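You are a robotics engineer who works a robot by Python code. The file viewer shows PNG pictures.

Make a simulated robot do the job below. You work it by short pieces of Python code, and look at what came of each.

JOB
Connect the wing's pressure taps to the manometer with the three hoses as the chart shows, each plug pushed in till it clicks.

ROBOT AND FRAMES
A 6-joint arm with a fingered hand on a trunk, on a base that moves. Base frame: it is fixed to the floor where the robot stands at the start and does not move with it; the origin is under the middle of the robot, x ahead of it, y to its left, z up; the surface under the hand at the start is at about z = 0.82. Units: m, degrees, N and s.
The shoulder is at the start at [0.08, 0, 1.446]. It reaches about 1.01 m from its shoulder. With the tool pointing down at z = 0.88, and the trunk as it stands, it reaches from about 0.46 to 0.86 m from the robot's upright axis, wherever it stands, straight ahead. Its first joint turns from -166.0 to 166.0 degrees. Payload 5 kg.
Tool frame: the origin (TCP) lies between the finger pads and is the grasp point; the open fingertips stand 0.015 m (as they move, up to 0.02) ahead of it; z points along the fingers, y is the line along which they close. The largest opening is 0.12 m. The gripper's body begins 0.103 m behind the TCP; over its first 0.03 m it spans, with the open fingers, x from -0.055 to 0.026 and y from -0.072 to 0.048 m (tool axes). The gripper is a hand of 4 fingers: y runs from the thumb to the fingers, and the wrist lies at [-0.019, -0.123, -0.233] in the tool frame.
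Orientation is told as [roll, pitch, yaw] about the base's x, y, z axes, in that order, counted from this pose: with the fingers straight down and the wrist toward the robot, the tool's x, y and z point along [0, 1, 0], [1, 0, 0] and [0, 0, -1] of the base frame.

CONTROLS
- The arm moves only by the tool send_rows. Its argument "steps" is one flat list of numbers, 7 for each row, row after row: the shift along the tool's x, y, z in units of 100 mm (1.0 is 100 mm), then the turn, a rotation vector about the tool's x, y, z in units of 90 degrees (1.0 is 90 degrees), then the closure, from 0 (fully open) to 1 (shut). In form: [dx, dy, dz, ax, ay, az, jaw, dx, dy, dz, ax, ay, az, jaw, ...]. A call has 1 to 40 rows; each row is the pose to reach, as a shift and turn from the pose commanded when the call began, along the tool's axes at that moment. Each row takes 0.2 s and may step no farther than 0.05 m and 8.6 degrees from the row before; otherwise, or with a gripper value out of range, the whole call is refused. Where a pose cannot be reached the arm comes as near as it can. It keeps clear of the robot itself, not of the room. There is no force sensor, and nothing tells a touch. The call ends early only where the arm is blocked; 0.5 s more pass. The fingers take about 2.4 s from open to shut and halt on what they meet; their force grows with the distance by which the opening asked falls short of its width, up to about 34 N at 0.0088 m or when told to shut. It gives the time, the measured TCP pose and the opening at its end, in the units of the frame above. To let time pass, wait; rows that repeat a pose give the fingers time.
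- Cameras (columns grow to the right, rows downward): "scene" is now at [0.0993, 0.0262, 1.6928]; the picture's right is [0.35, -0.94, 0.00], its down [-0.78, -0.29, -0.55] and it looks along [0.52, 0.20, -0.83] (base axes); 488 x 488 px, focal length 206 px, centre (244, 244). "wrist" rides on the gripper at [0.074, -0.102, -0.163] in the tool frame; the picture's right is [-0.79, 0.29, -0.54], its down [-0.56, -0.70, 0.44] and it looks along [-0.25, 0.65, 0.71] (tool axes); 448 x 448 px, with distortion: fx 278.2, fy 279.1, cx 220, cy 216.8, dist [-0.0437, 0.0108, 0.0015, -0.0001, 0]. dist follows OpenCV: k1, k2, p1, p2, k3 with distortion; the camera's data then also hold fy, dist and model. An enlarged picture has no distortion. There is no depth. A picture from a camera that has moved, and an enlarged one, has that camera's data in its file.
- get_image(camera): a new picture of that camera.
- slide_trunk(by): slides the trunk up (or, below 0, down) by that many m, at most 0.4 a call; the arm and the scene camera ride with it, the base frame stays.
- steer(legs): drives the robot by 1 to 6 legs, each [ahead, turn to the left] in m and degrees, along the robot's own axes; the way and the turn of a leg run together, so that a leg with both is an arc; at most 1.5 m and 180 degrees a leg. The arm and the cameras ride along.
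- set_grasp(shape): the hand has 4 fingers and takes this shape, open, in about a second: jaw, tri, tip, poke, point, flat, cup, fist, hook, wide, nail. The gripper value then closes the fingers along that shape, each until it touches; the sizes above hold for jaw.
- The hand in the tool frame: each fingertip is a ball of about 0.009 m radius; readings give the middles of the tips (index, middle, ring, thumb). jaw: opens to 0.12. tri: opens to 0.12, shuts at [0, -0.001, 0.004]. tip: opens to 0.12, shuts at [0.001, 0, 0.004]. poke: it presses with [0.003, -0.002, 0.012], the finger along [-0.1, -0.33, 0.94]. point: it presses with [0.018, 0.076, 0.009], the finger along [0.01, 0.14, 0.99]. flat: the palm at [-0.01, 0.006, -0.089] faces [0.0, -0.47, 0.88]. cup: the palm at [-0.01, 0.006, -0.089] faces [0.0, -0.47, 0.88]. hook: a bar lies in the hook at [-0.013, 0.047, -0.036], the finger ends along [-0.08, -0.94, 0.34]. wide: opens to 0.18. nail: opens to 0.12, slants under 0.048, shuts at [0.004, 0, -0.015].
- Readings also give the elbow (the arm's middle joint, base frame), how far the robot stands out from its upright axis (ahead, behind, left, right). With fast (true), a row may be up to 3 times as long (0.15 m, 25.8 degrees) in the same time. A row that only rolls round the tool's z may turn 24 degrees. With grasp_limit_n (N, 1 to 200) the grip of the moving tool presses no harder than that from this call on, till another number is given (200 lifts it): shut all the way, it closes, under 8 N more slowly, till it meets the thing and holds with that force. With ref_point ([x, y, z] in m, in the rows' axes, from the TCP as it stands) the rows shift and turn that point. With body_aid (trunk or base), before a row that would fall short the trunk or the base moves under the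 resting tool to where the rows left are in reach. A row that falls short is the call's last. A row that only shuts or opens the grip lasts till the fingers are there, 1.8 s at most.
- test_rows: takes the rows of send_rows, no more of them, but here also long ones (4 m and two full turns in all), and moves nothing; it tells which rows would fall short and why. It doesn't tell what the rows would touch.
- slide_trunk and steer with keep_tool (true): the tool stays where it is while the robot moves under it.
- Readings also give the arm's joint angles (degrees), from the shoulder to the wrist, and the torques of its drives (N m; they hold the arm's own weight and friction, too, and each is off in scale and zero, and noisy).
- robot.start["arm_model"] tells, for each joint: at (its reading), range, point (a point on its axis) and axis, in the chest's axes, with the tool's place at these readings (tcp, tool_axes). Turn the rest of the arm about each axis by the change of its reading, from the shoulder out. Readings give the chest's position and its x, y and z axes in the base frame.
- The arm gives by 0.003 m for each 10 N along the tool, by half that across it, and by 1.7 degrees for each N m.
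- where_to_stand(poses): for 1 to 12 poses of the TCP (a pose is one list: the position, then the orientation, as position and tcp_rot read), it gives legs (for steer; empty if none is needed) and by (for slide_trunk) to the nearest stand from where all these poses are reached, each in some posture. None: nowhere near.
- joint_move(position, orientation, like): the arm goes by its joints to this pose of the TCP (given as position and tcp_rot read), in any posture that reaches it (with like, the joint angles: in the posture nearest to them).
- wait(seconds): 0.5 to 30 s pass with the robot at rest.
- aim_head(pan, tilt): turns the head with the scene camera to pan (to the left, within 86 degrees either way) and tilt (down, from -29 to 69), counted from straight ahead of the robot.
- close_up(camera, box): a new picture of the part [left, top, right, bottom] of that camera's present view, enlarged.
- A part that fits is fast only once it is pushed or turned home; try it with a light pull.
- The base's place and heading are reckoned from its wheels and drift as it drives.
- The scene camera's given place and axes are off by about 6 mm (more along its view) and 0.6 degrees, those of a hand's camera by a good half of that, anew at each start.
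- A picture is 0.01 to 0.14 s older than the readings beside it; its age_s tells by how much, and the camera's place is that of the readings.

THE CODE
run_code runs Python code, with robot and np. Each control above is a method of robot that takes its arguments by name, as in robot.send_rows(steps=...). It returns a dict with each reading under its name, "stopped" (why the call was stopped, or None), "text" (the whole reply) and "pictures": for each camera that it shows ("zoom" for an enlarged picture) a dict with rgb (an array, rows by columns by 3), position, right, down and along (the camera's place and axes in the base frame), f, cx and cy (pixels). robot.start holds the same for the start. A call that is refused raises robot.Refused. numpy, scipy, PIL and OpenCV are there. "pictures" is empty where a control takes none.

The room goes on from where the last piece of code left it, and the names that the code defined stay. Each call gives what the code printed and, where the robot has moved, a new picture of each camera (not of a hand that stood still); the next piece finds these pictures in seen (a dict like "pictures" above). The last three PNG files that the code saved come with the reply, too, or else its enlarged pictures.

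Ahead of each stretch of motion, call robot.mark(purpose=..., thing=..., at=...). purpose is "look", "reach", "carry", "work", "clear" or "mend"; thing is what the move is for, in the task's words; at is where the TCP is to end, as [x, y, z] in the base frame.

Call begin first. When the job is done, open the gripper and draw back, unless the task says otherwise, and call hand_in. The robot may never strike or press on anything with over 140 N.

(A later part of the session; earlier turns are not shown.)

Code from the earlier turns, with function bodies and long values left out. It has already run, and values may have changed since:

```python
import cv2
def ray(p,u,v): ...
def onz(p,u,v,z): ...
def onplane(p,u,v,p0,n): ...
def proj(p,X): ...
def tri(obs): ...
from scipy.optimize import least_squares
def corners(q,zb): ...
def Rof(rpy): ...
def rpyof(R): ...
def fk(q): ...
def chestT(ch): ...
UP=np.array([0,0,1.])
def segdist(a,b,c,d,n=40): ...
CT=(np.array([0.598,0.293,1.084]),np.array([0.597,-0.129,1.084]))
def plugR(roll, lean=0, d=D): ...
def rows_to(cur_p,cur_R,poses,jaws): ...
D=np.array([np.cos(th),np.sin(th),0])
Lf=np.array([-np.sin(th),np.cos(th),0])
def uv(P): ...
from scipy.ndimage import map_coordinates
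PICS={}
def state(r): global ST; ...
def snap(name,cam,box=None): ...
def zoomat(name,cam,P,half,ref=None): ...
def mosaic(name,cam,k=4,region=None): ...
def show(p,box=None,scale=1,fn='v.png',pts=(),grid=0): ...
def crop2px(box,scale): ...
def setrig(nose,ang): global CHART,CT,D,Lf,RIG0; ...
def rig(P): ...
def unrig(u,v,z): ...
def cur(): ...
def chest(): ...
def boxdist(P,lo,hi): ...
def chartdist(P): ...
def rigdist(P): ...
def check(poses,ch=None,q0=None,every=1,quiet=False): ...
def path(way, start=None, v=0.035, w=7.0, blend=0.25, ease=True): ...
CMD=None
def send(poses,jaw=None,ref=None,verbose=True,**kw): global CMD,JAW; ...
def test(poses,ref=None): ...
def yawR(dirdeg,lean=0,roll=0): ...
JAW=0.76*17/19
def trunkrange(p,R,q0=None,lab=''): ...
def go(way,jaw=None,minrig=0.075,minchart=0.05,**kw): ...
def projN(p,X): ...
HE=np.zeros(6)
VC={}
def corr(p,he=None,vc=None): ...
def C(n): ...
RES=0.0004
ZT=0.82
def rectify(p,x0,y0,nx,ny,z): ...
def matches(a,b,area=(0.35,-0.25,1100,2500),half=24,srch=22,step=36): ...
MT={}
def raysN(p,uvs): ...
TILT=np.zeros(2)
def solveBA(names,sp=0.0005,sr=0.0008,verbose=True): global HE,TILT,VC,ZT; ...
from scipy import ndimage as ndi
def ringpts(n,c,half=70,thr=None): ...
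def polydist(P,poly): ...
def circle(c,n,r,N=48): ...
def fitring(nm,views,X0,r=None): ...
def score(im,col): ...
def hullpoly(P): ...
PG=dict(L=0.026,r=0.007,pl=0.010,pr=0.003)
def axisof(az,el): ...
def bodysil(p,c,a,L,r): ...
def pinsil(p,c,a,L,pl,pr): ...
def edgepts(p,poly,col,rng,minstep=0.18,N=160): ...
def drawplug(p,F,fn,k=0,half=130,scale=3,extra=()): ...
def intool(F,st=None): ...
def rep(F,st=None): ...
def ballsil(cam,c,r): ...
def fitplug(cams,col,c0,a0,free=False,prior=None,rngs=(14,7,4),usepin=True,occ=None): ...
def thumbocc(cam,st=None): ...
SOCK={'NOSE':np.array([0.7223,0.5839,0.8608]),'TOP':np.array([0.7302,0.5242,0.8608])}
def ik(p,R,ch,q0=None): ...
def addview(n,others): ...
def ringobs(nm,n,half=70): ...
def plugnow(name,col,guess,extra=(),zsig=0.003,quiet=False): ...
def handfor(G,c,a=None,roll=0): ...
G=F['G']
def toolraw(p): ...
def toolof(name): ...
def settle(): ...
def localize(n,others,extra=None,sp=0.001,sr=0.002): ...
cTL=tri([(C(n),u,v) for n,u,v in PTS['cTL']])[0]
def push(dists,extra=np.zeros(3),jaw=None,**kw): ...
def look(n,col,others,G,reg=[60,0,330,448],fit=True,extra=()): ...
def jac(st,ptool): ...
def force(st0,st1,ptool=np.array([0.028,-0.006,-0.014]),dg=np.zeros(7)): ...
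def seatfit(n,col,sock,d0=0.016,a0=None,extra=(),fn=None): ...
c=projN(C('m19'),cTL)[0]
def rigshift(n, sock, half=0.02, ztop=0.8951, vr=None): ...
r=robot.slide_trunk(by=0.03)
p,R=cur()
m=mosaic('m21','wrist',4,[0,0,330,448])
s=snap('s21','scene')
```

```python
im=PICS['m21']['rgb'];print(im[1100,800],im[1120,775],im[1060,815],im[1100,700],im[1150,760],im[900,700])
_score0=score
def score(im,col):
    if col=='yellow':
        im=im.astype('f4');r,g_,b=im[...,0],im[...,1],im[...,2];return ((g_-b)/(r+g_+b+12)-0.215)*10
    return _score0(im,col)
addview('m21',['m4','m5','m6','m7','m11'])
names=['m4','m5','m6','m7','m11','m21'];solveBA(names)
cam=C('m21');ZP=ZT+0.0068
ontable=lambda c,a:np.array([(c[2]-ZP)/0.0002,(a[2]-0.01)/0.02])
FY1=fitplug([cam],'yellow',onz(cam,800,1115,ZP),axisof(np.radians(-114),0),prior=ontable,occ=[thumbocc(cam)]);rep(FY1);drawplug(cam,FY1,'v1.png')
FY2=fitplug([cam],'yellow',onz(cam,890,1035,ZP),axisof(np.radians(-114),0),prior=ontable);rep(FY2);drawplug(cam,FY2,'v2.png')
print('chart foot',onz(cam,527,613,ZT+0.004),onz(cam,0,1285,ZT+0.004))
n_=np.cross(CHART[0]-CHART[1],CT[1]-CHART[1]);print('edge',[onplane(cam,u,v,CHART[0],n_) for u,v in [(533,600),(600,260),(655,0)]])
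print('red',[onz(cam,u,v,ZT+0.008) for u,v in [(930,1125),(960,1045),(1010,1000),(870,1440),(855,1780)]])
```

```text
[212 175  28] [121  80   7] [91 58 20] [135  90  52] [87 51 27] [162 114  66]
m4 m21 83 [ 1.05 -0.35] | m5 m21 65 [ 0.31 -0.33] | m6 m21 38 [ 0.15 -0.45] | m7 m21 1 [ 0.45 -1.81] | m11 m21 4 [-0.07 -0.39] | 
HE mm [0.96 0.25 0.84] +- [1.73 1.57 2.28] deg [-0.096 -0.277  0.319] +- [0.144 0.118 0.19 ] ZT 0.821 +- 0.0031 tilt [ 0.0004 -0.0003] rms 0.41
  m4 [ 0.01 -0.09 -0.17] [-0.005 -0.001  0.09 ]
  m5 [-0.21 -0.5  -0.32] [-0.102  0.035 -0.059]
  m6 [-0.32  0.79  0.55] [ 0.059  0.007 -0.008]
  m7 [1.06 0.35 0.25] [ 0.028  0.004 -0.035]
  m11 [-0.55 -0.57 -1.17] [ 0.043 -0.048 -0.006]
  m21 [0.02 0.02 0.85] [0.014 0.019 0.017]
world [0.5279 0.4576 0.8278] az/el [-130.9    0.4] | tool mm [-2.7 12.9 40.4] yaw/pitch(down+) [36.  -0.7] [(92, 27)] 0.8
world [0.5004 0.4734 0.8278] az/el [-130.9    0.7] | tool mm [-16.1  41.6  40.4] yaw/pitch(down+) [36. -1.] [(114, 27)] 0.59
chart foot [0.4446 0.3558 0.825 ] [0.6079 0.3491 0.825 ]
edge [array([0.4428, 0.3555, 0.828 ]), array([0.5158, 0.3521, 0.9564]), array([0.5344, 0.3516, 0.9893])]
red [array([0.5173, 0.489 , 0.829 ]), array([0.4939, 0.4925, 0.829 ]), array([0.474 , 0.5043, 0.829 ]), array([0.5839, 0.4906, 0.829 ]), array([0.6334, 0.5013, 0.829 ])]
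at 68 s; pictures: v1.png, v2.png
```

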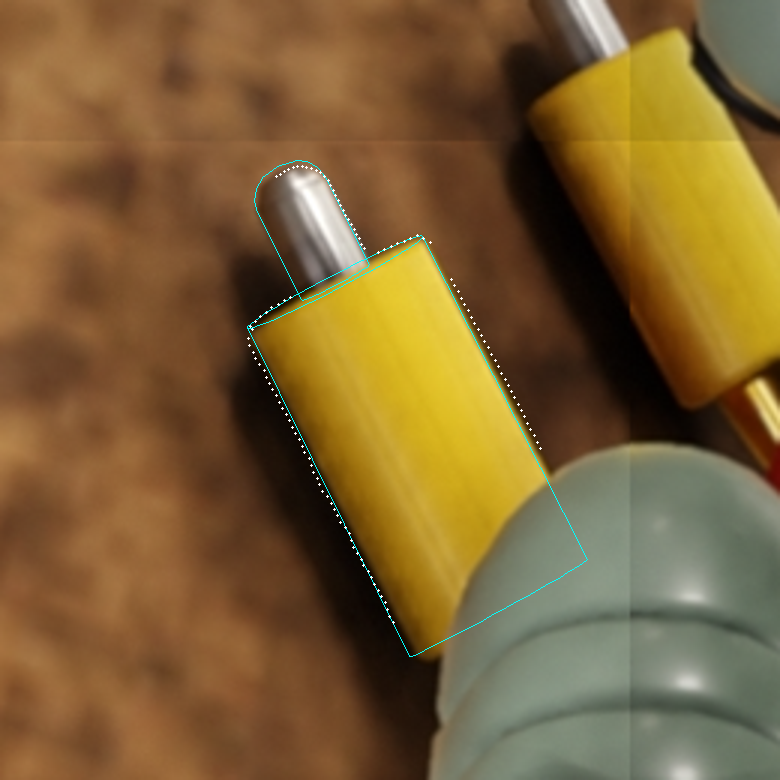

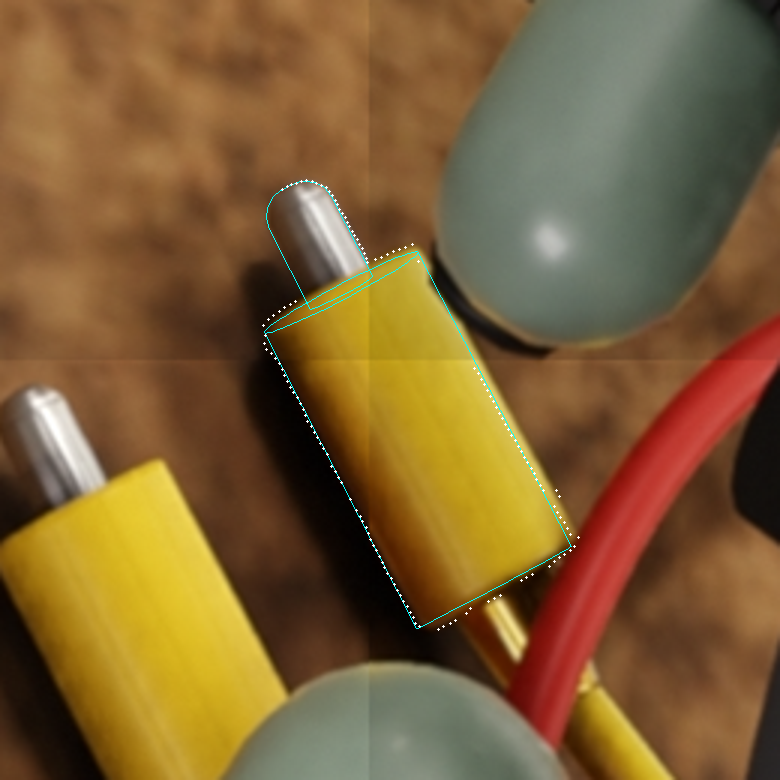

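```python
Rg=yawR(-113);a=FY1['a'];rt=np.array([a[1],-a[0],0])
tip=FY1['c']+rt*0.0155-a*0.002
tp=tip-Rg@np.array([0.0034,0.0234,0]);tp[2]=0.8255;left=-Rg[:,1];print(tp)
robot.mark(purpose='reach',thing='yellow hose plug (nearer the rig)',at=[float(x) for x in tp+left*0.03-UP*0.011])
ps=path([(tp+UP*0.016,Rg)],v=0.015,w=5)+[(tp+left*l+UP*h,Rg) for l,h in [(0,0.006),(0.0,0.001),(0.005,0),(0.012,-0.001),(0.019,-0.003),(0.025,-0.007),(0.029,-0.0105),(0.029,-0.0115)]]
W,Q=check(ps);t=test(ps);print(t)
if t=='every row is in reach' and W['cam_chart']>0.035:
    send(ps)
    settle();m=mosaic('m22','wrist',4,[60,110,330,448]);show(m,[500,700,1200,1500],1.3,'v1.png',grid=50)
```

```text
[0.5403 0.4632 0.8255]
{'err': np.float64(0.0), 'arm_rig': np.float64(0.098), 'arm_chart': np.float64(0.11), 'cam_chart': np.float64(0.054), 'cam_rig': np.float64(0.142), 'hand_chart': np.float64(0.072)} q end [-19.  23.   0.  71. -16. -60.  27.] elbow 66.0 73.0 J5 63.0 J6 27.0
every row is in reach
t 71.1 stopped None pos [0.5661 0.451  0.8143] rot [0.3, 0.2, 157.0] err mm [-0.9 -0.9  0.3] deg [-0.35 -0.07 -0.  ] gap 0.0261 chest z 1.4223
  q [-19.2, 23.1, 0.0, 70.8, -15.3, -60.2, 26.7] tau [-1.15, 22.32, 0.56, 8.06, -0.23, 0.49, -0.09] tips [0.0033, 0.022, -0.0148] [0.0022, -0.0234, -0.015] {"joints allow a turn about the tool's z of": [70.0, -90.0]}
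at 71 s; pictures: scene, wrist, v1.png
```

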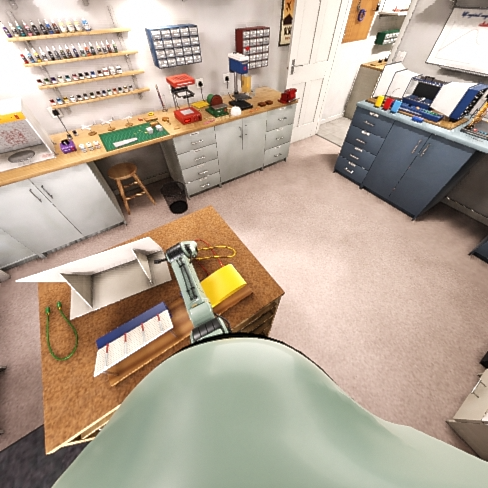

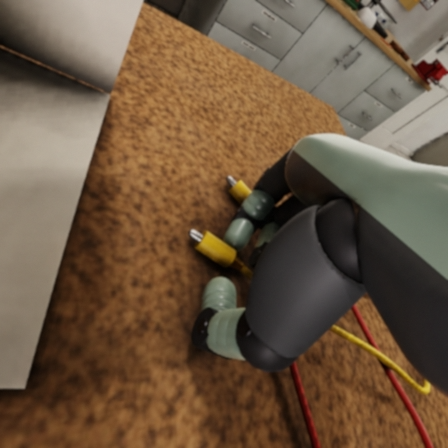

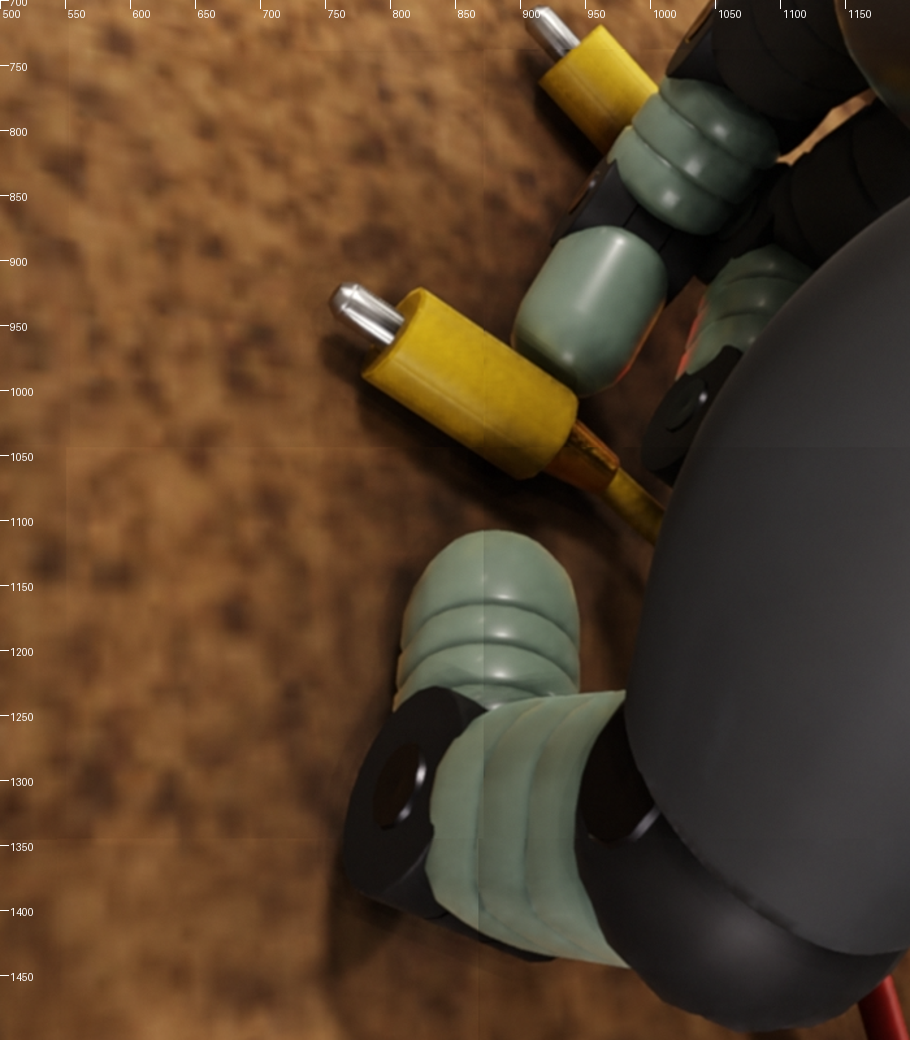

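```python
REF=['m4','m5','m6','m7','m21']
def tablefit(n,col,px_,az,fn='v1.png'):
    cam=C(n);F=fitplug([cam],col,onz(cam,*px_,ZP),axisof(np.radians(az),0),prior=ontable,occ=[thumbocc(cam)]);p,R=toolof(n);c,a=R.T@(F['c']-p),R.T@F['a'];F['G']=(c,a)
    print('world',F['c'],'az',np.degrees(np.arctan2(F['a'][1],F['a'][0])).round(1),'| tool mm',(c*1000).round(1),'yaw/pitch',np.degrees([np.arctan2(a[1],a[0]),np.arcsin(a[2])]).round(1),F['n'],round(F['med'],2),(F['g']*1000).round(2),'tool z',p[2].round(4))
    if fn: drawplug(cam,F,fn,half=150)
    return F
localize('m22',REF)
F=tablefit('m22','yellow',(862,995),-113)
```

```text
m22 184 corr mm [ 0.03 -0.04 -2.14] deg [-0.1   -0.027  0.037] rms 0.43
world [0.5546 0.4422 0.8278] az -113.5 | tool mm [ 15.    7.2 -14.4] yaw/pitch [ 0.4 -0.3] [(119, 25)] 0.5 [25.69  7.26  9.28  2.75] tool z 0.8134
at 71 s; pictures: v1.png
```

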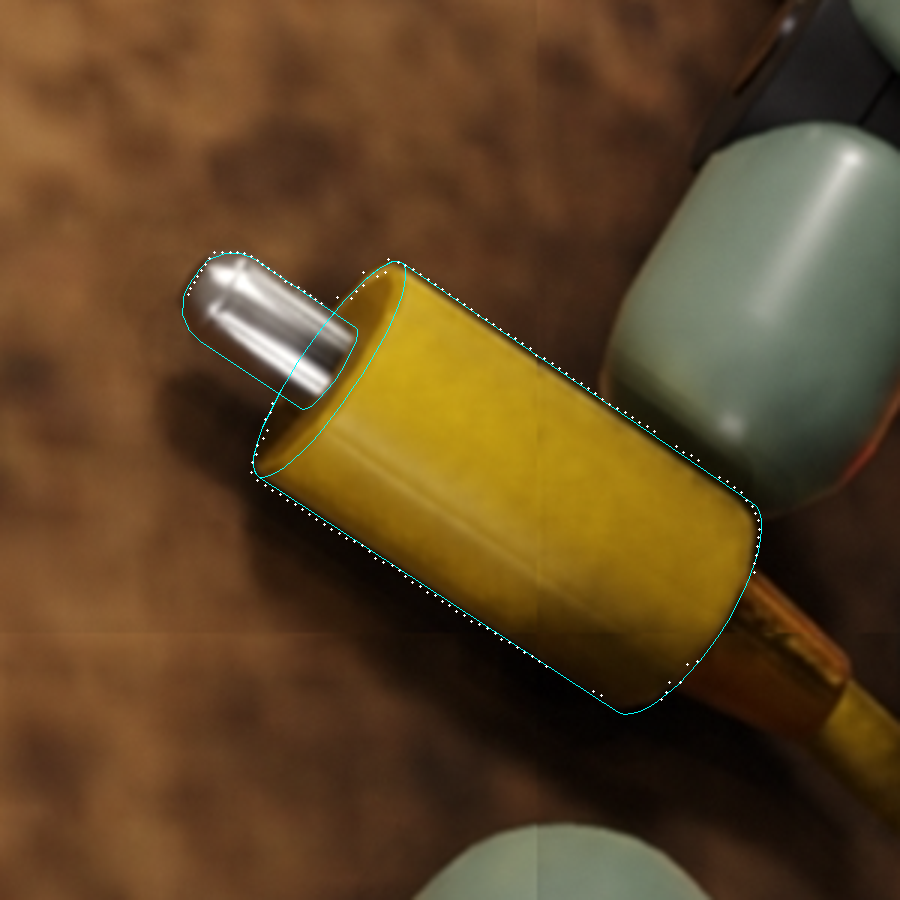

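```python
p,R=CMD;q=p+R@np.array([0.0063,0.002,0])
send([(p+R@np.array([0.002,0.002,0]),R),(q,R),(q,R)],[JAW,JAW,1.0],ref=CMD,grasp_limit_n=5)
send([CMD],1.0,ref=CMD,grasp_limit_n=22)
settle();m=mosaic('m23','wrist',4,[60,110,330,448]);localize('m23',REF)
PG['r']=0.0073
F=tablefit('m23','yellow',(875,1045),-110);G=F['G']
```

```text
t 73.0 stopped None pos [0.5646 0.4474 0.8139] rot [0.3, 0.5, 156.9] err mm [ 1.9  0.5 -0.1] deg [-0.47 -0.34 -0.1 ] gap 0.0103 chest z 1.4222
  q [-19.7, 23.7, 0.0, 69.7, -15.7, -60.0, 27.4] tau [-0.54, 23.42, 0.56, 8.56, -0.69, 0.78, -0.14] tips [0.0048, 0.0127, -0.0143] [0.0039, -0.0169, -0.0168] {"joints allow a turn about the tool's z of": [60.0, -90.0]}
t 73.7 stopped None pos [0.5645 0.4474 0.8142] rot [0.4, 0.3, 156.9] err mm [1.8 0.5 0.2] deg [-0.49 -0.12 -0.1 ] gap 0.0071 chest z 1.4222
  q [-19.7, 23.8, 0.0, 69.7, -15.7, -60.0, 27.4] tau [-1.12, 24.13, -0.02, 8.89, -0.68, 0.79, -0.11] tips [0.0066, 0.0112, -0.0149] [0.0017, -0.0136, -0.0178] {"joints allow a turn about the tool's z of": [60.0, -90.0]}
m23 177 corr mm [ 0.52  0.34 -0.43] deg [-0.016  0.03   0.043] rms 0.38
world [0.5618 0.4388 0.8278] az -106.4 | tool mm [  8.8  -2.1 -14.7] yaw/pitch [-6.6 -0.5] [(92, 41)] 0.63 [25.69  7.37  9.23  2.58] tool z 0.8131
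at 74 s; pictures: scene, wrist, v1.png
```

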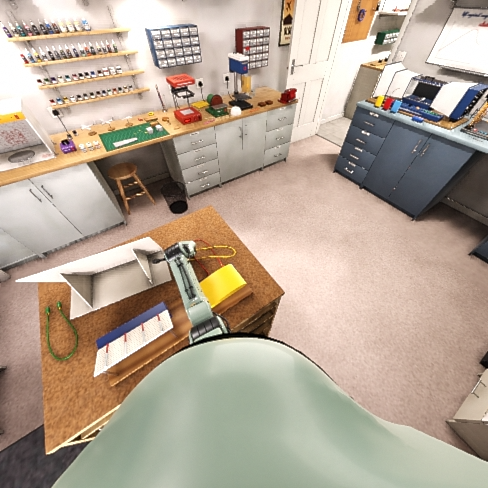

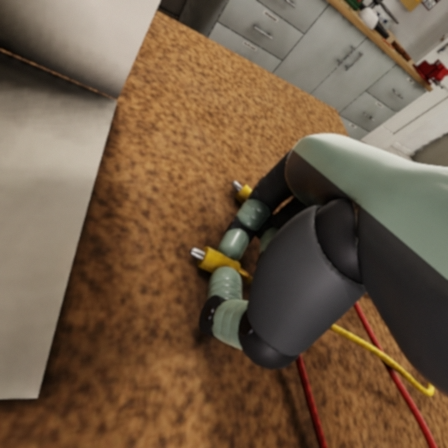

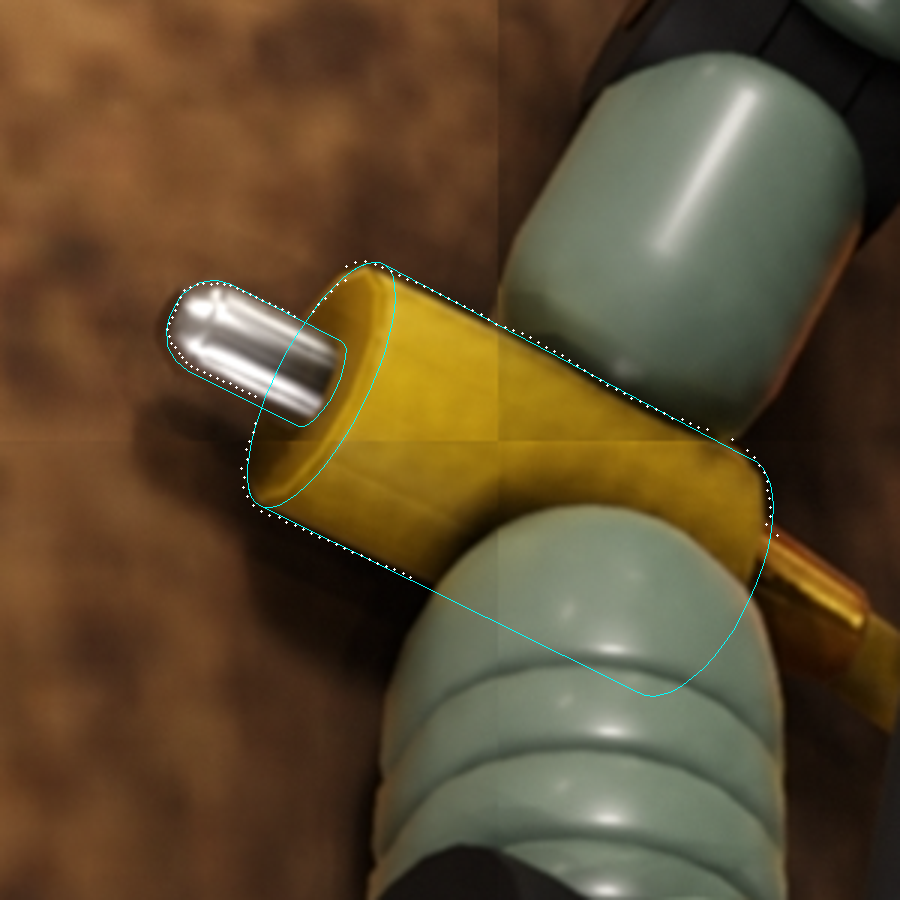

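```python
SOCK['UNDER']=unrig(0.001,-0.120,0.8615)
robot.mark(purpose='carry',thing='yellow hose plug to the UNDER tap',at=[float(x) for x in handfor(G,SOCK['UNDER']-D*0.03)[0]])
p,R=cur()
def pl(c,az,roll=0): return handfor(G,c,axisof(np.radians(az),0),roll)
go([(p+UP*0.008,R),pl([0.585,0.428,0.843],-75),pl([0.615,0.436,0.853],-35),handfor(G,SOCK['UNDER']-D*0.10)],v=0.015,w=6.5)
settle();m=mosaic('m24','wrist',4,[0,0,330,448]);show(m,[0,0,1320,1792],0.6,'v1.png',grid=100)
s=snap('s24','scene');zoomat('s24_z','scene',[0.6,0.48,0.83],45,s);show(PICS['s24_z'],None,2,'v2.png')
```

```text
{'err': np.float64(0.0), 'arm_rig': np.float64(0.101), 'arm_chart': np.float64(0.122), 'cam_chart': np.float64(0.085), 'cam_rig': np.float64(0.071), 'hand_chart': np.float64(0.058)} q end [  -6.   41.    0.   46.   36.  -96. -104.] elbow 46.0 76.0 J5 96.0 J6 104.0
t 78.4 stopped None pos [0.6299 0.4494 0.8462] rot [-0.7, 0.1, -89.2] err mm [-0.6 -0.4 -0.7] deg [ 0.13  0.17 -0.07] gap 0.0065 chest z 1.4222
  q [-5.6, 40.4, 0.0, 46.1, 36.0, -95.2, -104.2] tau [-1.19, 28.47, 0.32, 7.07, 1.73, -0.41, 0.13] tips [0.0061, 0.011, -0.0141] [0.004, -0.0158, -0.017] {"joints allow a turn about the tool's z of": [220.0, -20.0]}
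at 79 s; pictures: scene, wrist, v1.png, v2.png
```

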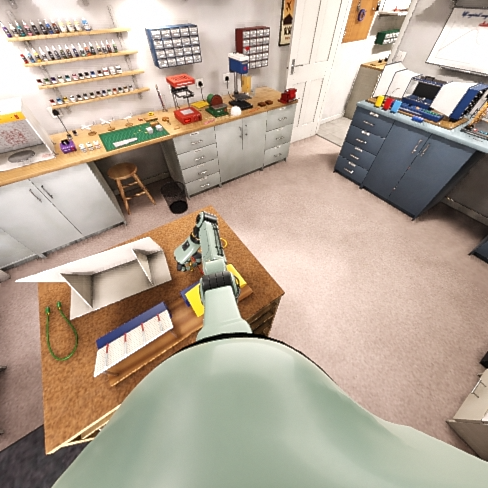

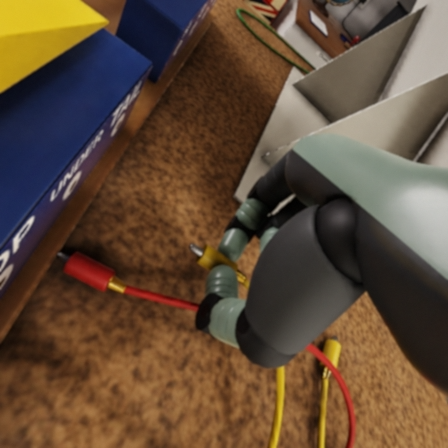

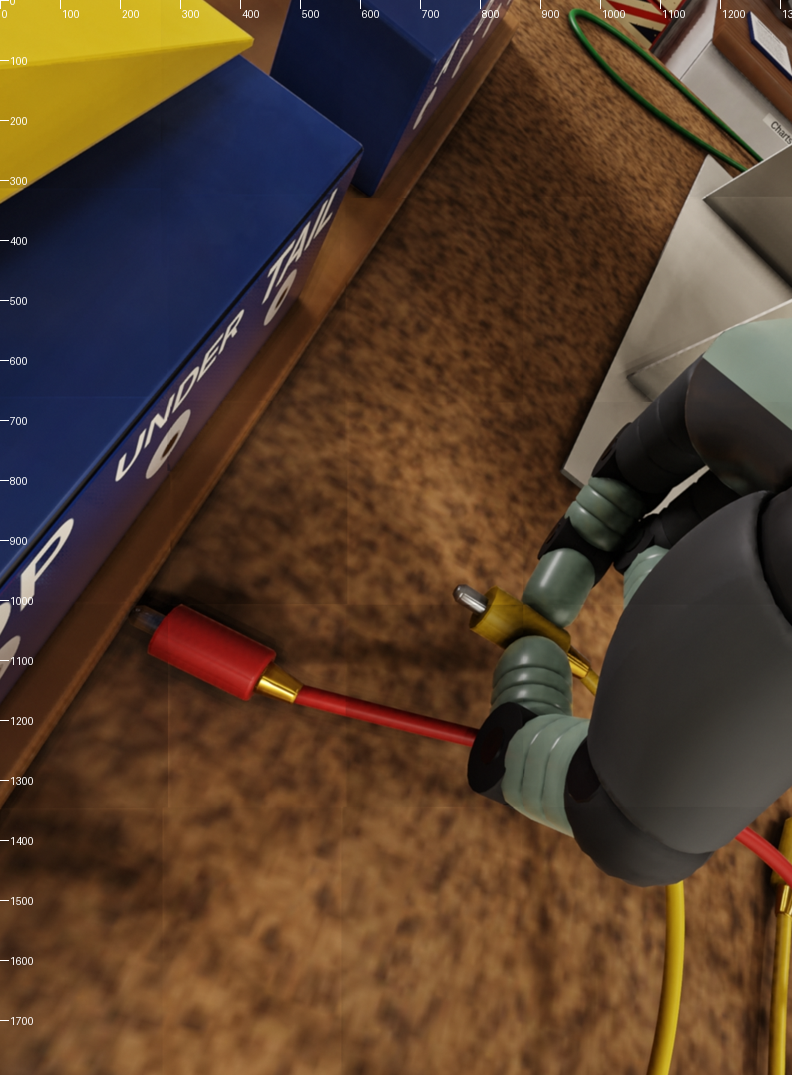

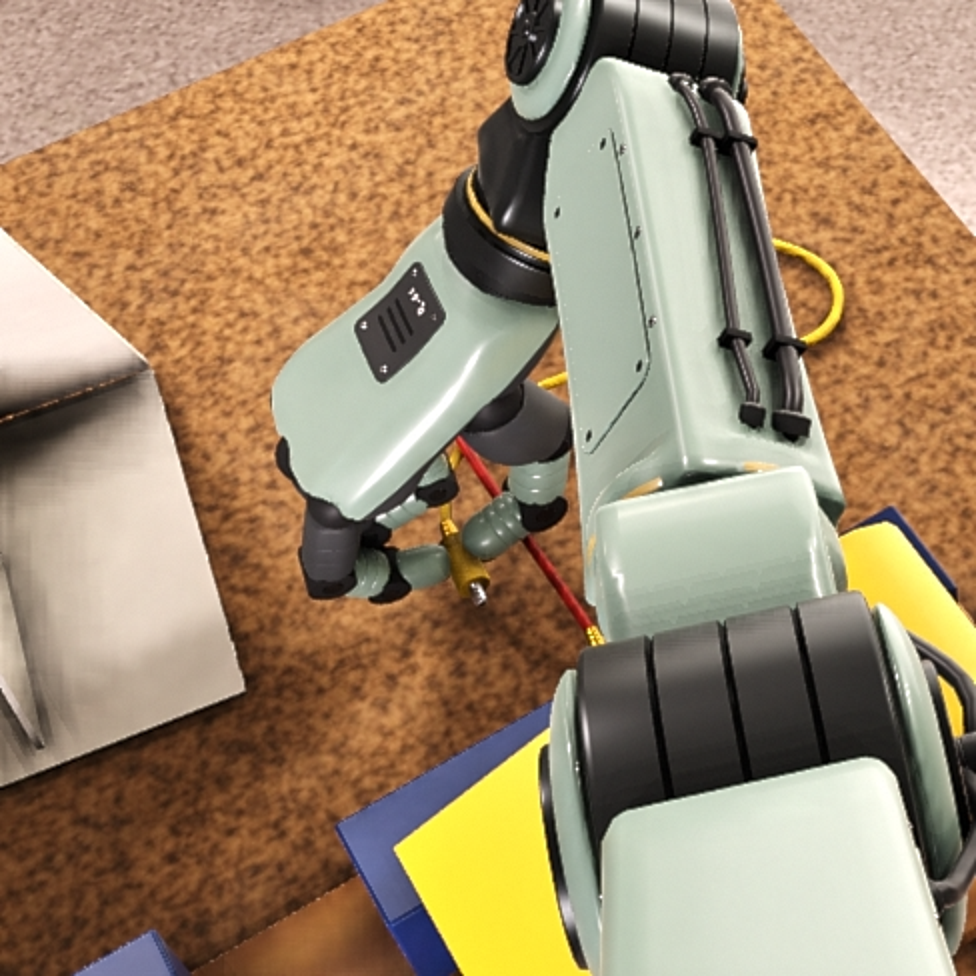

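```python
localize('m24',REF+['m11'])
SOCK['TAIL']=unrig(0.001,-0.180,0.8615)
ZS=0.8615
def ringat(nm,n,z=ZS,half=70):
    cam=C(n);c=projN(cam,SOCK[nm])[0];pts,e=ringpts(n,c,half)
    ec=cv2.fitEllipse(projN(cam,circle(SOCK[nm],D,0.009))[0].astype('f4'));cc=np.array(e[0])+c-np.array(ec[0])
    X=onz(cam,*cc,z);print(nm,n,'pred',c.round(1),'seen',cc.round(1),np.round(e[1],1),np.round(ec[1],1),'rig mm',(rig(X)*1000).round(1));return X,cc
XU,_=ringat('UNDER','m24');XT,_=ringat('TAIL','m24')
F=plugnow('m24','yellow',G,zsig=0.003);drawplug(C('m24'),F,'v1.png',half=150)
cam=C('m24');PG['r']=0.0068
FR=fitplug([cam],'red',onz(cam,352,1085,0.85),axisof(np.radians(20),0));print('R2',(rig(FR['c'])*1000).round(1),np.degrees([np.arctan2(FR['a']@Lf,FR['a']@D),np.arcsin(FR['a'][2])]).round(1),FR['n'],FR['med']);drawplug(cam,FR,'v2.png',half=180,scale=2)
PG['r']=0.0073
show(PICS['m24'],[560,0,900,340],3,'v3.png',grid=20)
```

```text
m24 400 corr mm [ 0.17 -0.3  -0.84] deg [0.092 0.007 0.01 ] rms 0.29
UNDER m24 pred [283.6 740.1] seen [280.6 739.3] [ 21.9 135.4] [ 20.5 133.4] rig mm [   1.4 -119.9  861.5]
TAIL m24 pred [467.9 495. ] seen [466.8 495.4] [ 14.4 108.6] [ 13.4 106.4] rig mm [   1.1 -179.8  861.5]
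plug rig mm [-100.3 -122.1  854.8] az/el [-31.1 -30. ] | tool mm [  9.1   0.5 -10.5] yaw/pitch [24.3 29.2] [(94, 33)] 0.67 [25.7   7.21  9.31  2.6 ]
R2 [-29.9 -89.6 835.2] [-5.4 -4.6] [(137, 0)] 0.41294053546748705
at 79 s; pictures: v1.png, v2.png, v3.png
```

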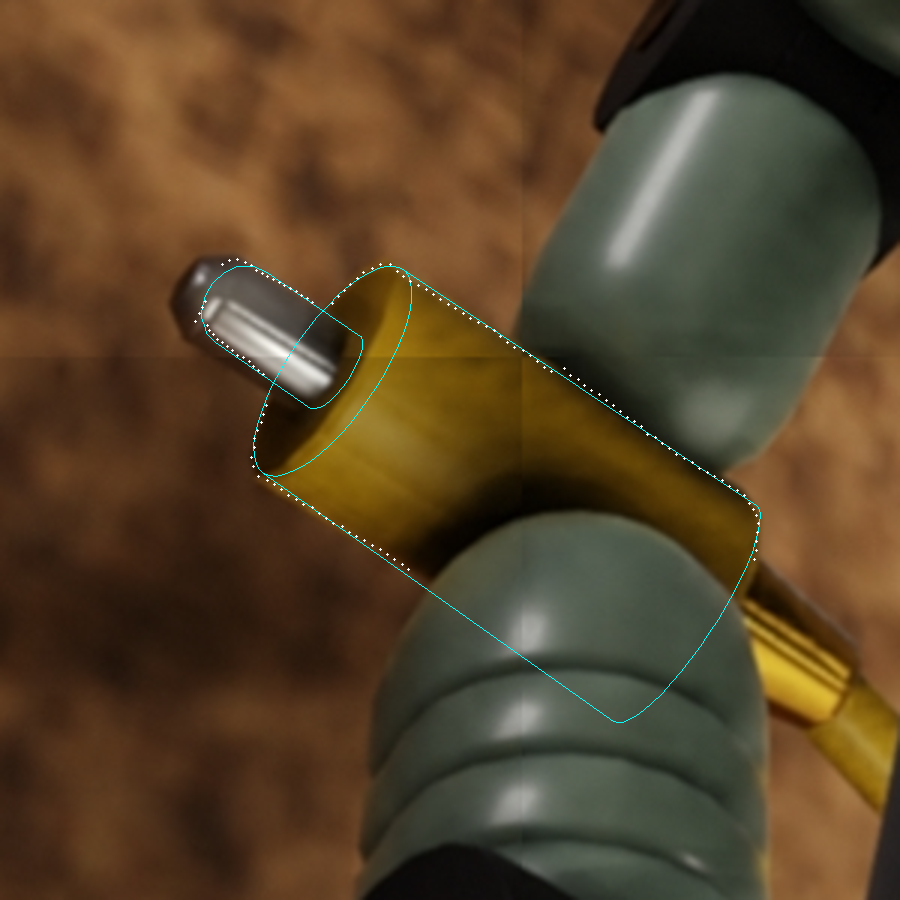

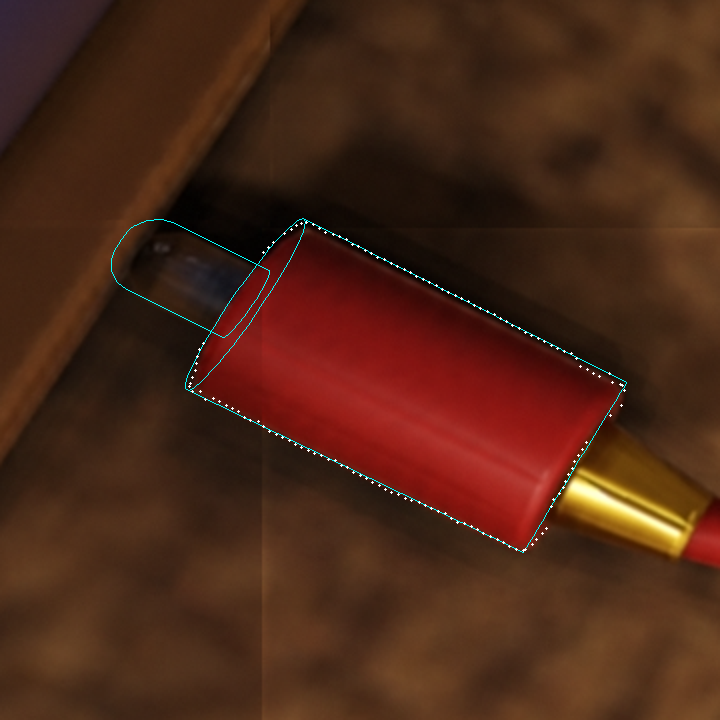

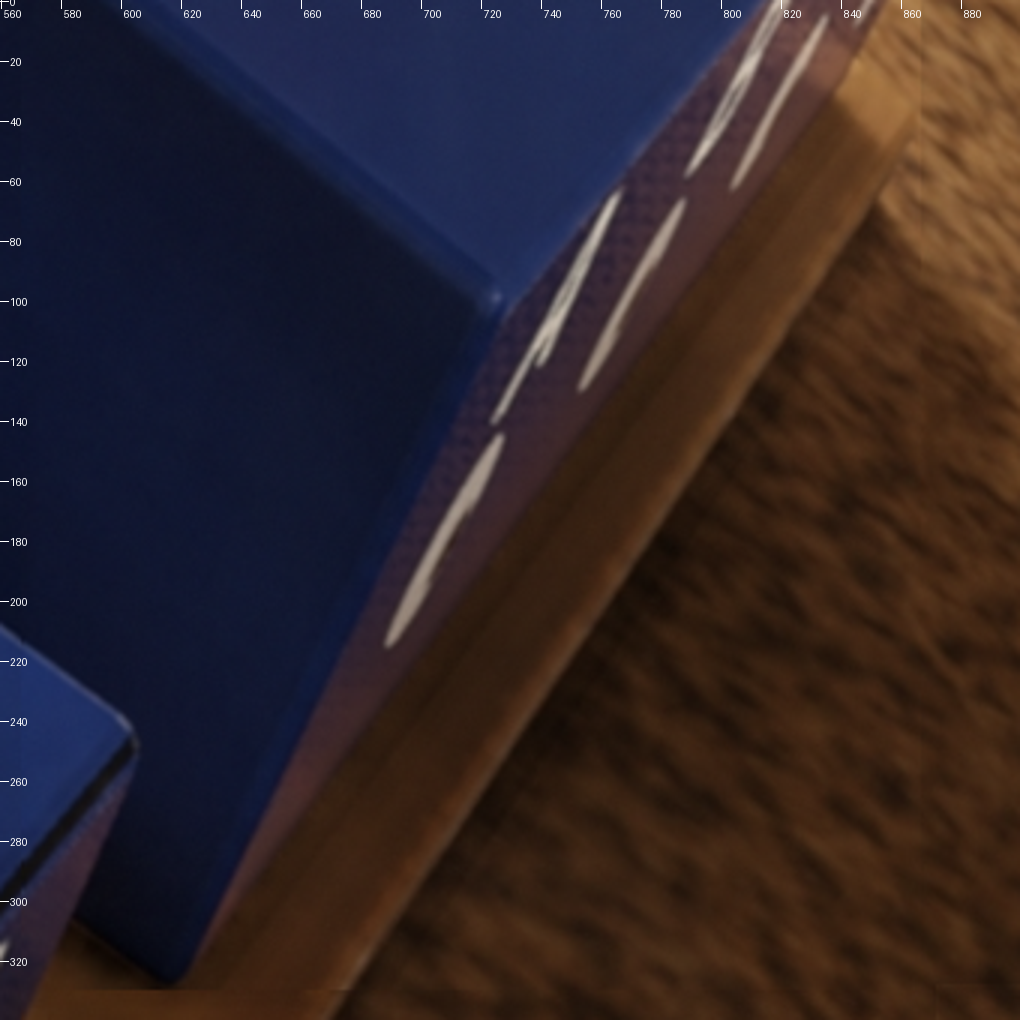

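```python
HS=np.zeros(6)
def C(n): return corr(PICS[n],HE if PICS[n]['cam']=='wrist' else HS,VC.get(n))
def rectify(p,x0,y0,nx,ny,z):
    gx,gy=np.meshgrid(x0+RES*np.arange(nx),y0+RES*np.arange(ny))
    uvp,dz=projN(p,np.stack([gx,gy,np.full_like(gx,z)],-1));uvp[dz<0.02]=-10
    src=cv2.GaussianBlur(p['rgb'],(0,0),0.8 if p['cam']=='wrist' else 0.4)
    im=cv2.remap(src,uvp[...,0].astype('f4'),uvp[...,1].astype('f4'),cv2.INTER_LINEAR).astype('f4')
    r,g_,b=im[...,0]+1e-3,im[...,1],im[...,2]
    ok=(r>35)&(g_/r>0.42)&(g_/r<0.84)&(b/r>0.10)&(b/r<0.62)
    ok&=(dz/p['f']<(0.0007 if p['cam']=='wrist' else 0.0013))
    gr=np.log(im.sum(-1)+10);gr=cv2.GaussianBlur(gr,(0,0),1.5)-cv2.GaussianBlur(gr,(0,0),10)
    u=(np.stack([gx,gy],-1)-RIG0[:2])@D[:2];ok&=(u<-0.02)|((np.stack([gx,gy],-1)-RIG0[:2])@Lf[:2]>0.06)
    return gr,ok
def localize(n,others,extra=None,sp=0.001,sr=0.002,srch=22,keep=False):
    if not keep: VC.pop(n,None)
    wr=PICS[n]['cam']=='wrist';he=HE if wr else HS
    for it in range(2):
        obs=[]
        for o in others:
            M=matches(o,n,srch=srch if it==0 else 12)
            if len(M)>3:
                if wr: MT[o,n]=M
                co=C(o);d=raysN(co,M[:,:2]);nrm=np.array([-TILT[0],-TILT[1],1.]);X=co['position']+d*((np.array([0.65,0.4,ZT])-co['position'])@nrm/(d@nrm))[:,None]
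                obs.append(np.hstack([X,M[:,2:4]]))
        O=np.vstack(obs);O=O[np.random.RandomState(0).permutation(len(O))[:400]]
        def f(x):
            c=corr(PICS[n],he,x);uvp,z=projN(c,O[:,:3]);e=((uvp-O[:,3:])*(z/c['f'])[:,None]).ravel()/(0.0002 if wr else 0.0004)
            res=[np.sign(e)*np.sqrt(2*(np.sqrt(1+e*e)-1)),x[:3]/sp,x[3:]/sr]
            for X,u,v in (extra or []): res.append((projN(c,X)[0]-[u,v])/1.0)
            return np.concatenate(res)
        s=least_squares(f,VC.get(n,np.zeros(6)),x_scale=1e-3);VC[n]=s.x
        if np.abs(s.x[:3]).max()<0.002 and srch<=22: break
    print(n,len(O),'corr mm',(s.x[:3]*1000).round(2),'deg',np.degrees(s.x[3:]).round(3),'rms',np.sqrt(np.mean(s.fun**2)).round(2))
PICS['s24_z']['cam']='scene'
localize('s24_z',['m4','m5','m6','m7','m21','m24'],sp=0.006,sr=0.01,srch=55)
sc=C('s24_z');print('check wing box corner',projN(sc,unrig(0.002,-0.214,0.8951))[0]*2,projN(sc,unrig(0.003,0.034,0.8951))[0]*2)
F=plugnow('m24','yellow',G,extra=[sc]);drawplug(C('m24'),F,'v1.png',half=150);drawplug(sc,F,'v2.png',k=1,half=35,scale=12)
X,e=tri([(C('m24'),763,985),(sc,482/2,601/2)]);print('pin tip',rig(X)*1000,e,'model',rig(F['c']+F['a']*0.0222)*1000)
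X,e=tri([(C('m24'),978,1122),(sc,446/2,519/2)]);print('barb end',rig(X)*1000,e,'model',rig(F['c']-F['a']*0.023)*1000)
```

```text
s24_z 400 corr mm [-3.11  0.94  0.07] deg [-0.435  0.292 -0.087] rms 0.18
check wing box corner [334.7015 822.8989] [889.7111 504.1854]
plug rig mm [ -98.8 -120.2  858.1] az/el [-5.2  1.5] | tool mm [ 10.3  -1.5 -13.9] yaw/pitch [-1.5 -2.3] [(96, 23), (76, 30)] 0.46 [25.7   6.94  9.31  2.7 ]
pin tip [ -76.9143 -121.8919  858.7711] [0.0002, 0.0002] model [ -76.7092 -122.2065  858.675 ]
barb end [-121.6768 -116.4258  860.2449] [0.0001, 0.0001] model [-121.7073 -118.1144  857.4631]
at 79 s; pictures: v1.png, v2.png
```

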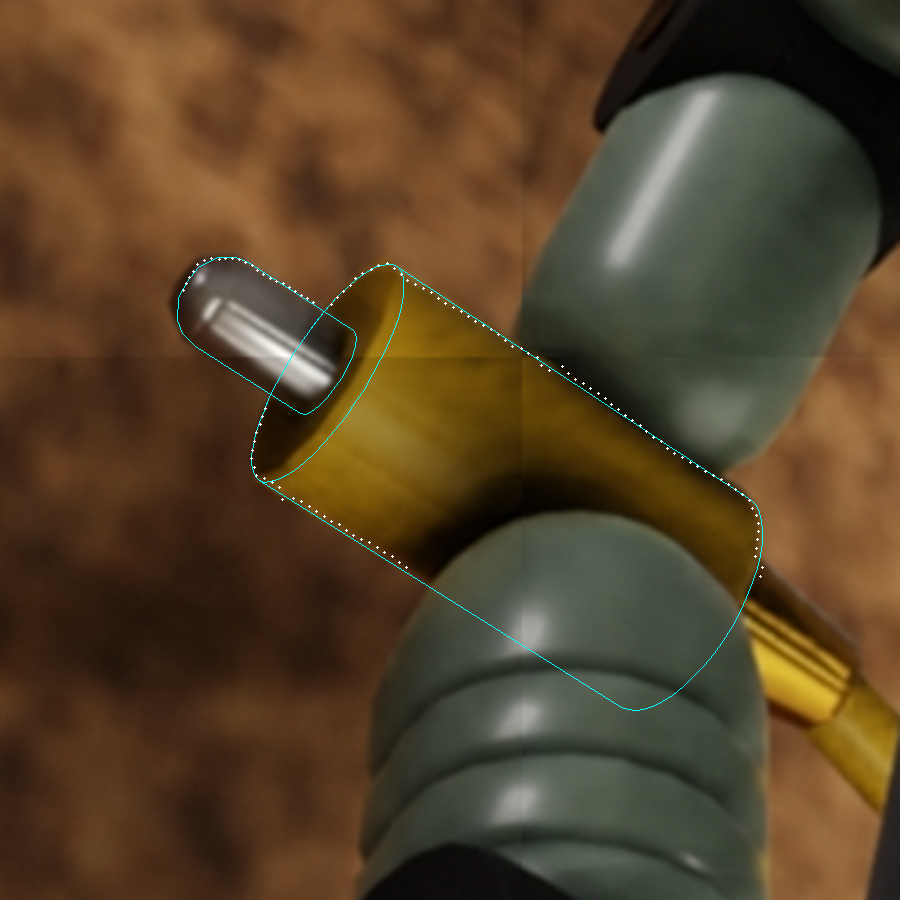

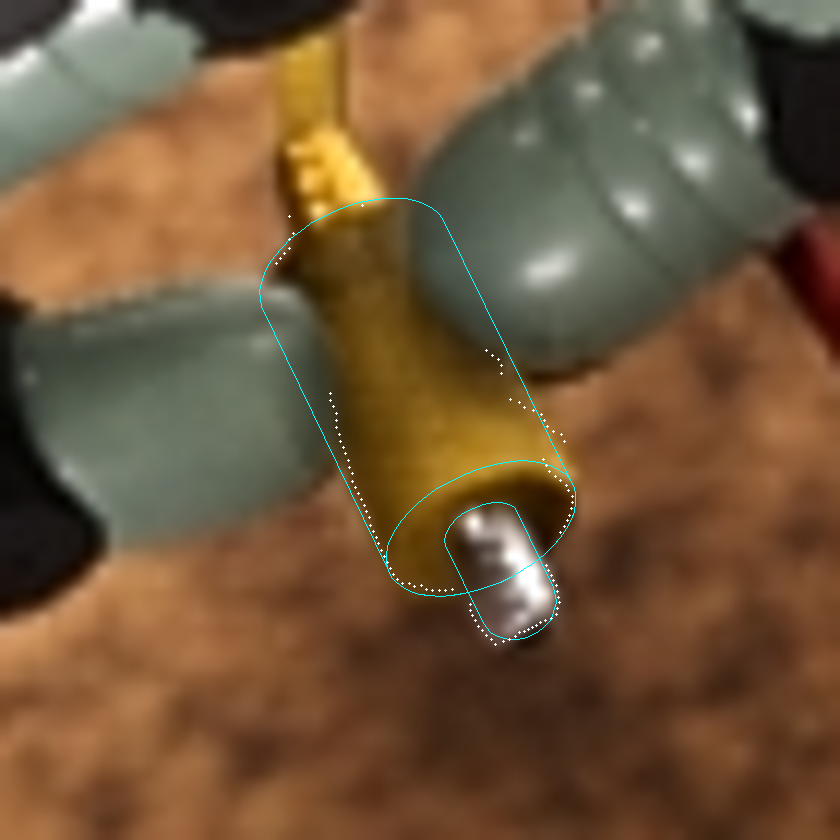

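```python
SOCK['UNDER']=XU;SOCK['TAIL']=XT
setrig(SOCK['NOSE']+D*0.0019,7.2)
def shiftto(name,target,base=None):
    pv,Rv=toolof(name);pc,Rc_=base or CMD;dR=target[1]@Rv.T
    return pc+(target[0]-pv),dR@Rc_
p,R=toolof('m24');tipw=F['c']+F['a']*0.0222;a=F['a']+(tipw-X)/np.linalg.norm(tipw-X);a/=np.linalg.norm(a)
G=(R.T@(tipw-a*0.0222-p),R.T@a);print(G)
P1=shiftto('m24',handfor(G,SOCK['UNDER']-D*0.031))
go([P1],start=CMD,ref=CMD,v=0.014,w=3)
settle();m=mosaic('m25','wrist',4,[0,0,330,448]);localize('m25',REF+['m24'])
s=snap('s25','scene');zoomat('s25_z','scene',SOCK['UNDER']-D*0.07,41,s);show(PICS['s25_z'],None,2,'v2.png')
p,R=toolof('m25');print('same grip ->',((rig(p+R@G[0])-rig(SOCK['UNDER']))*1000).round(1),np.degrees([np.arctan2((R@G[1])@Lf,(R@G[1])@D),np.arcsin((R@G[1])[2])]).round(1))
drawplug(C('m25'),dict(c=p+R@G[0],a=R@G[1],g=F['g']),'v1.png',half=200,scale=2)
```

```text
(array([ 0.0103, -0.002 , -0.0145]), array([ 0.9999, -0.0081, -0.0097]))
{'err': np.float64(0.0), 'arm_rig': np.float64(0.126), 'arm_chart': np.float64(0.221), 'cam_chart': np.float64(0.246), 'cam_rig': np.float64(0.076), 'hand_chart': np.float64(0.076)} q end [  -4.   30.    0.   65.   36. -107. -105.] elbow 48.0 65.0 J5 107.0 J6 105.0
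t 80.5 stopped None pos [0.6974 0.4573 0.8485] rot [-0.5, 0.0, -83.2] err mm [-2.  -0.4 -1.1] deg [ 0.08  0.2  -0.08] gap 0.0066 chest z 1.4222
  q [-3.8, 30.0, 0.0, 65.2, 35.7, -107.0, -105.2] tau [-1.71, 23.64, 0.39, 7.23, 1.81, -0.53, -0.07] tips [0.0054, 0.0109, -0.0147] [0.004, -0.0158, -0.017] {"joints allow a turn about the tool's z of": [210.0, -30.0]}
m25 400 corr mm [ 0.09 -0.16 -0.58] deg [-0.014 -0.019 -0.028] rms 0.31
same grip -> [-31.2   0.2   0.5] [0.  0.1]
at 81 s; pictures: scene, wrist, v2.png, v1.png
```

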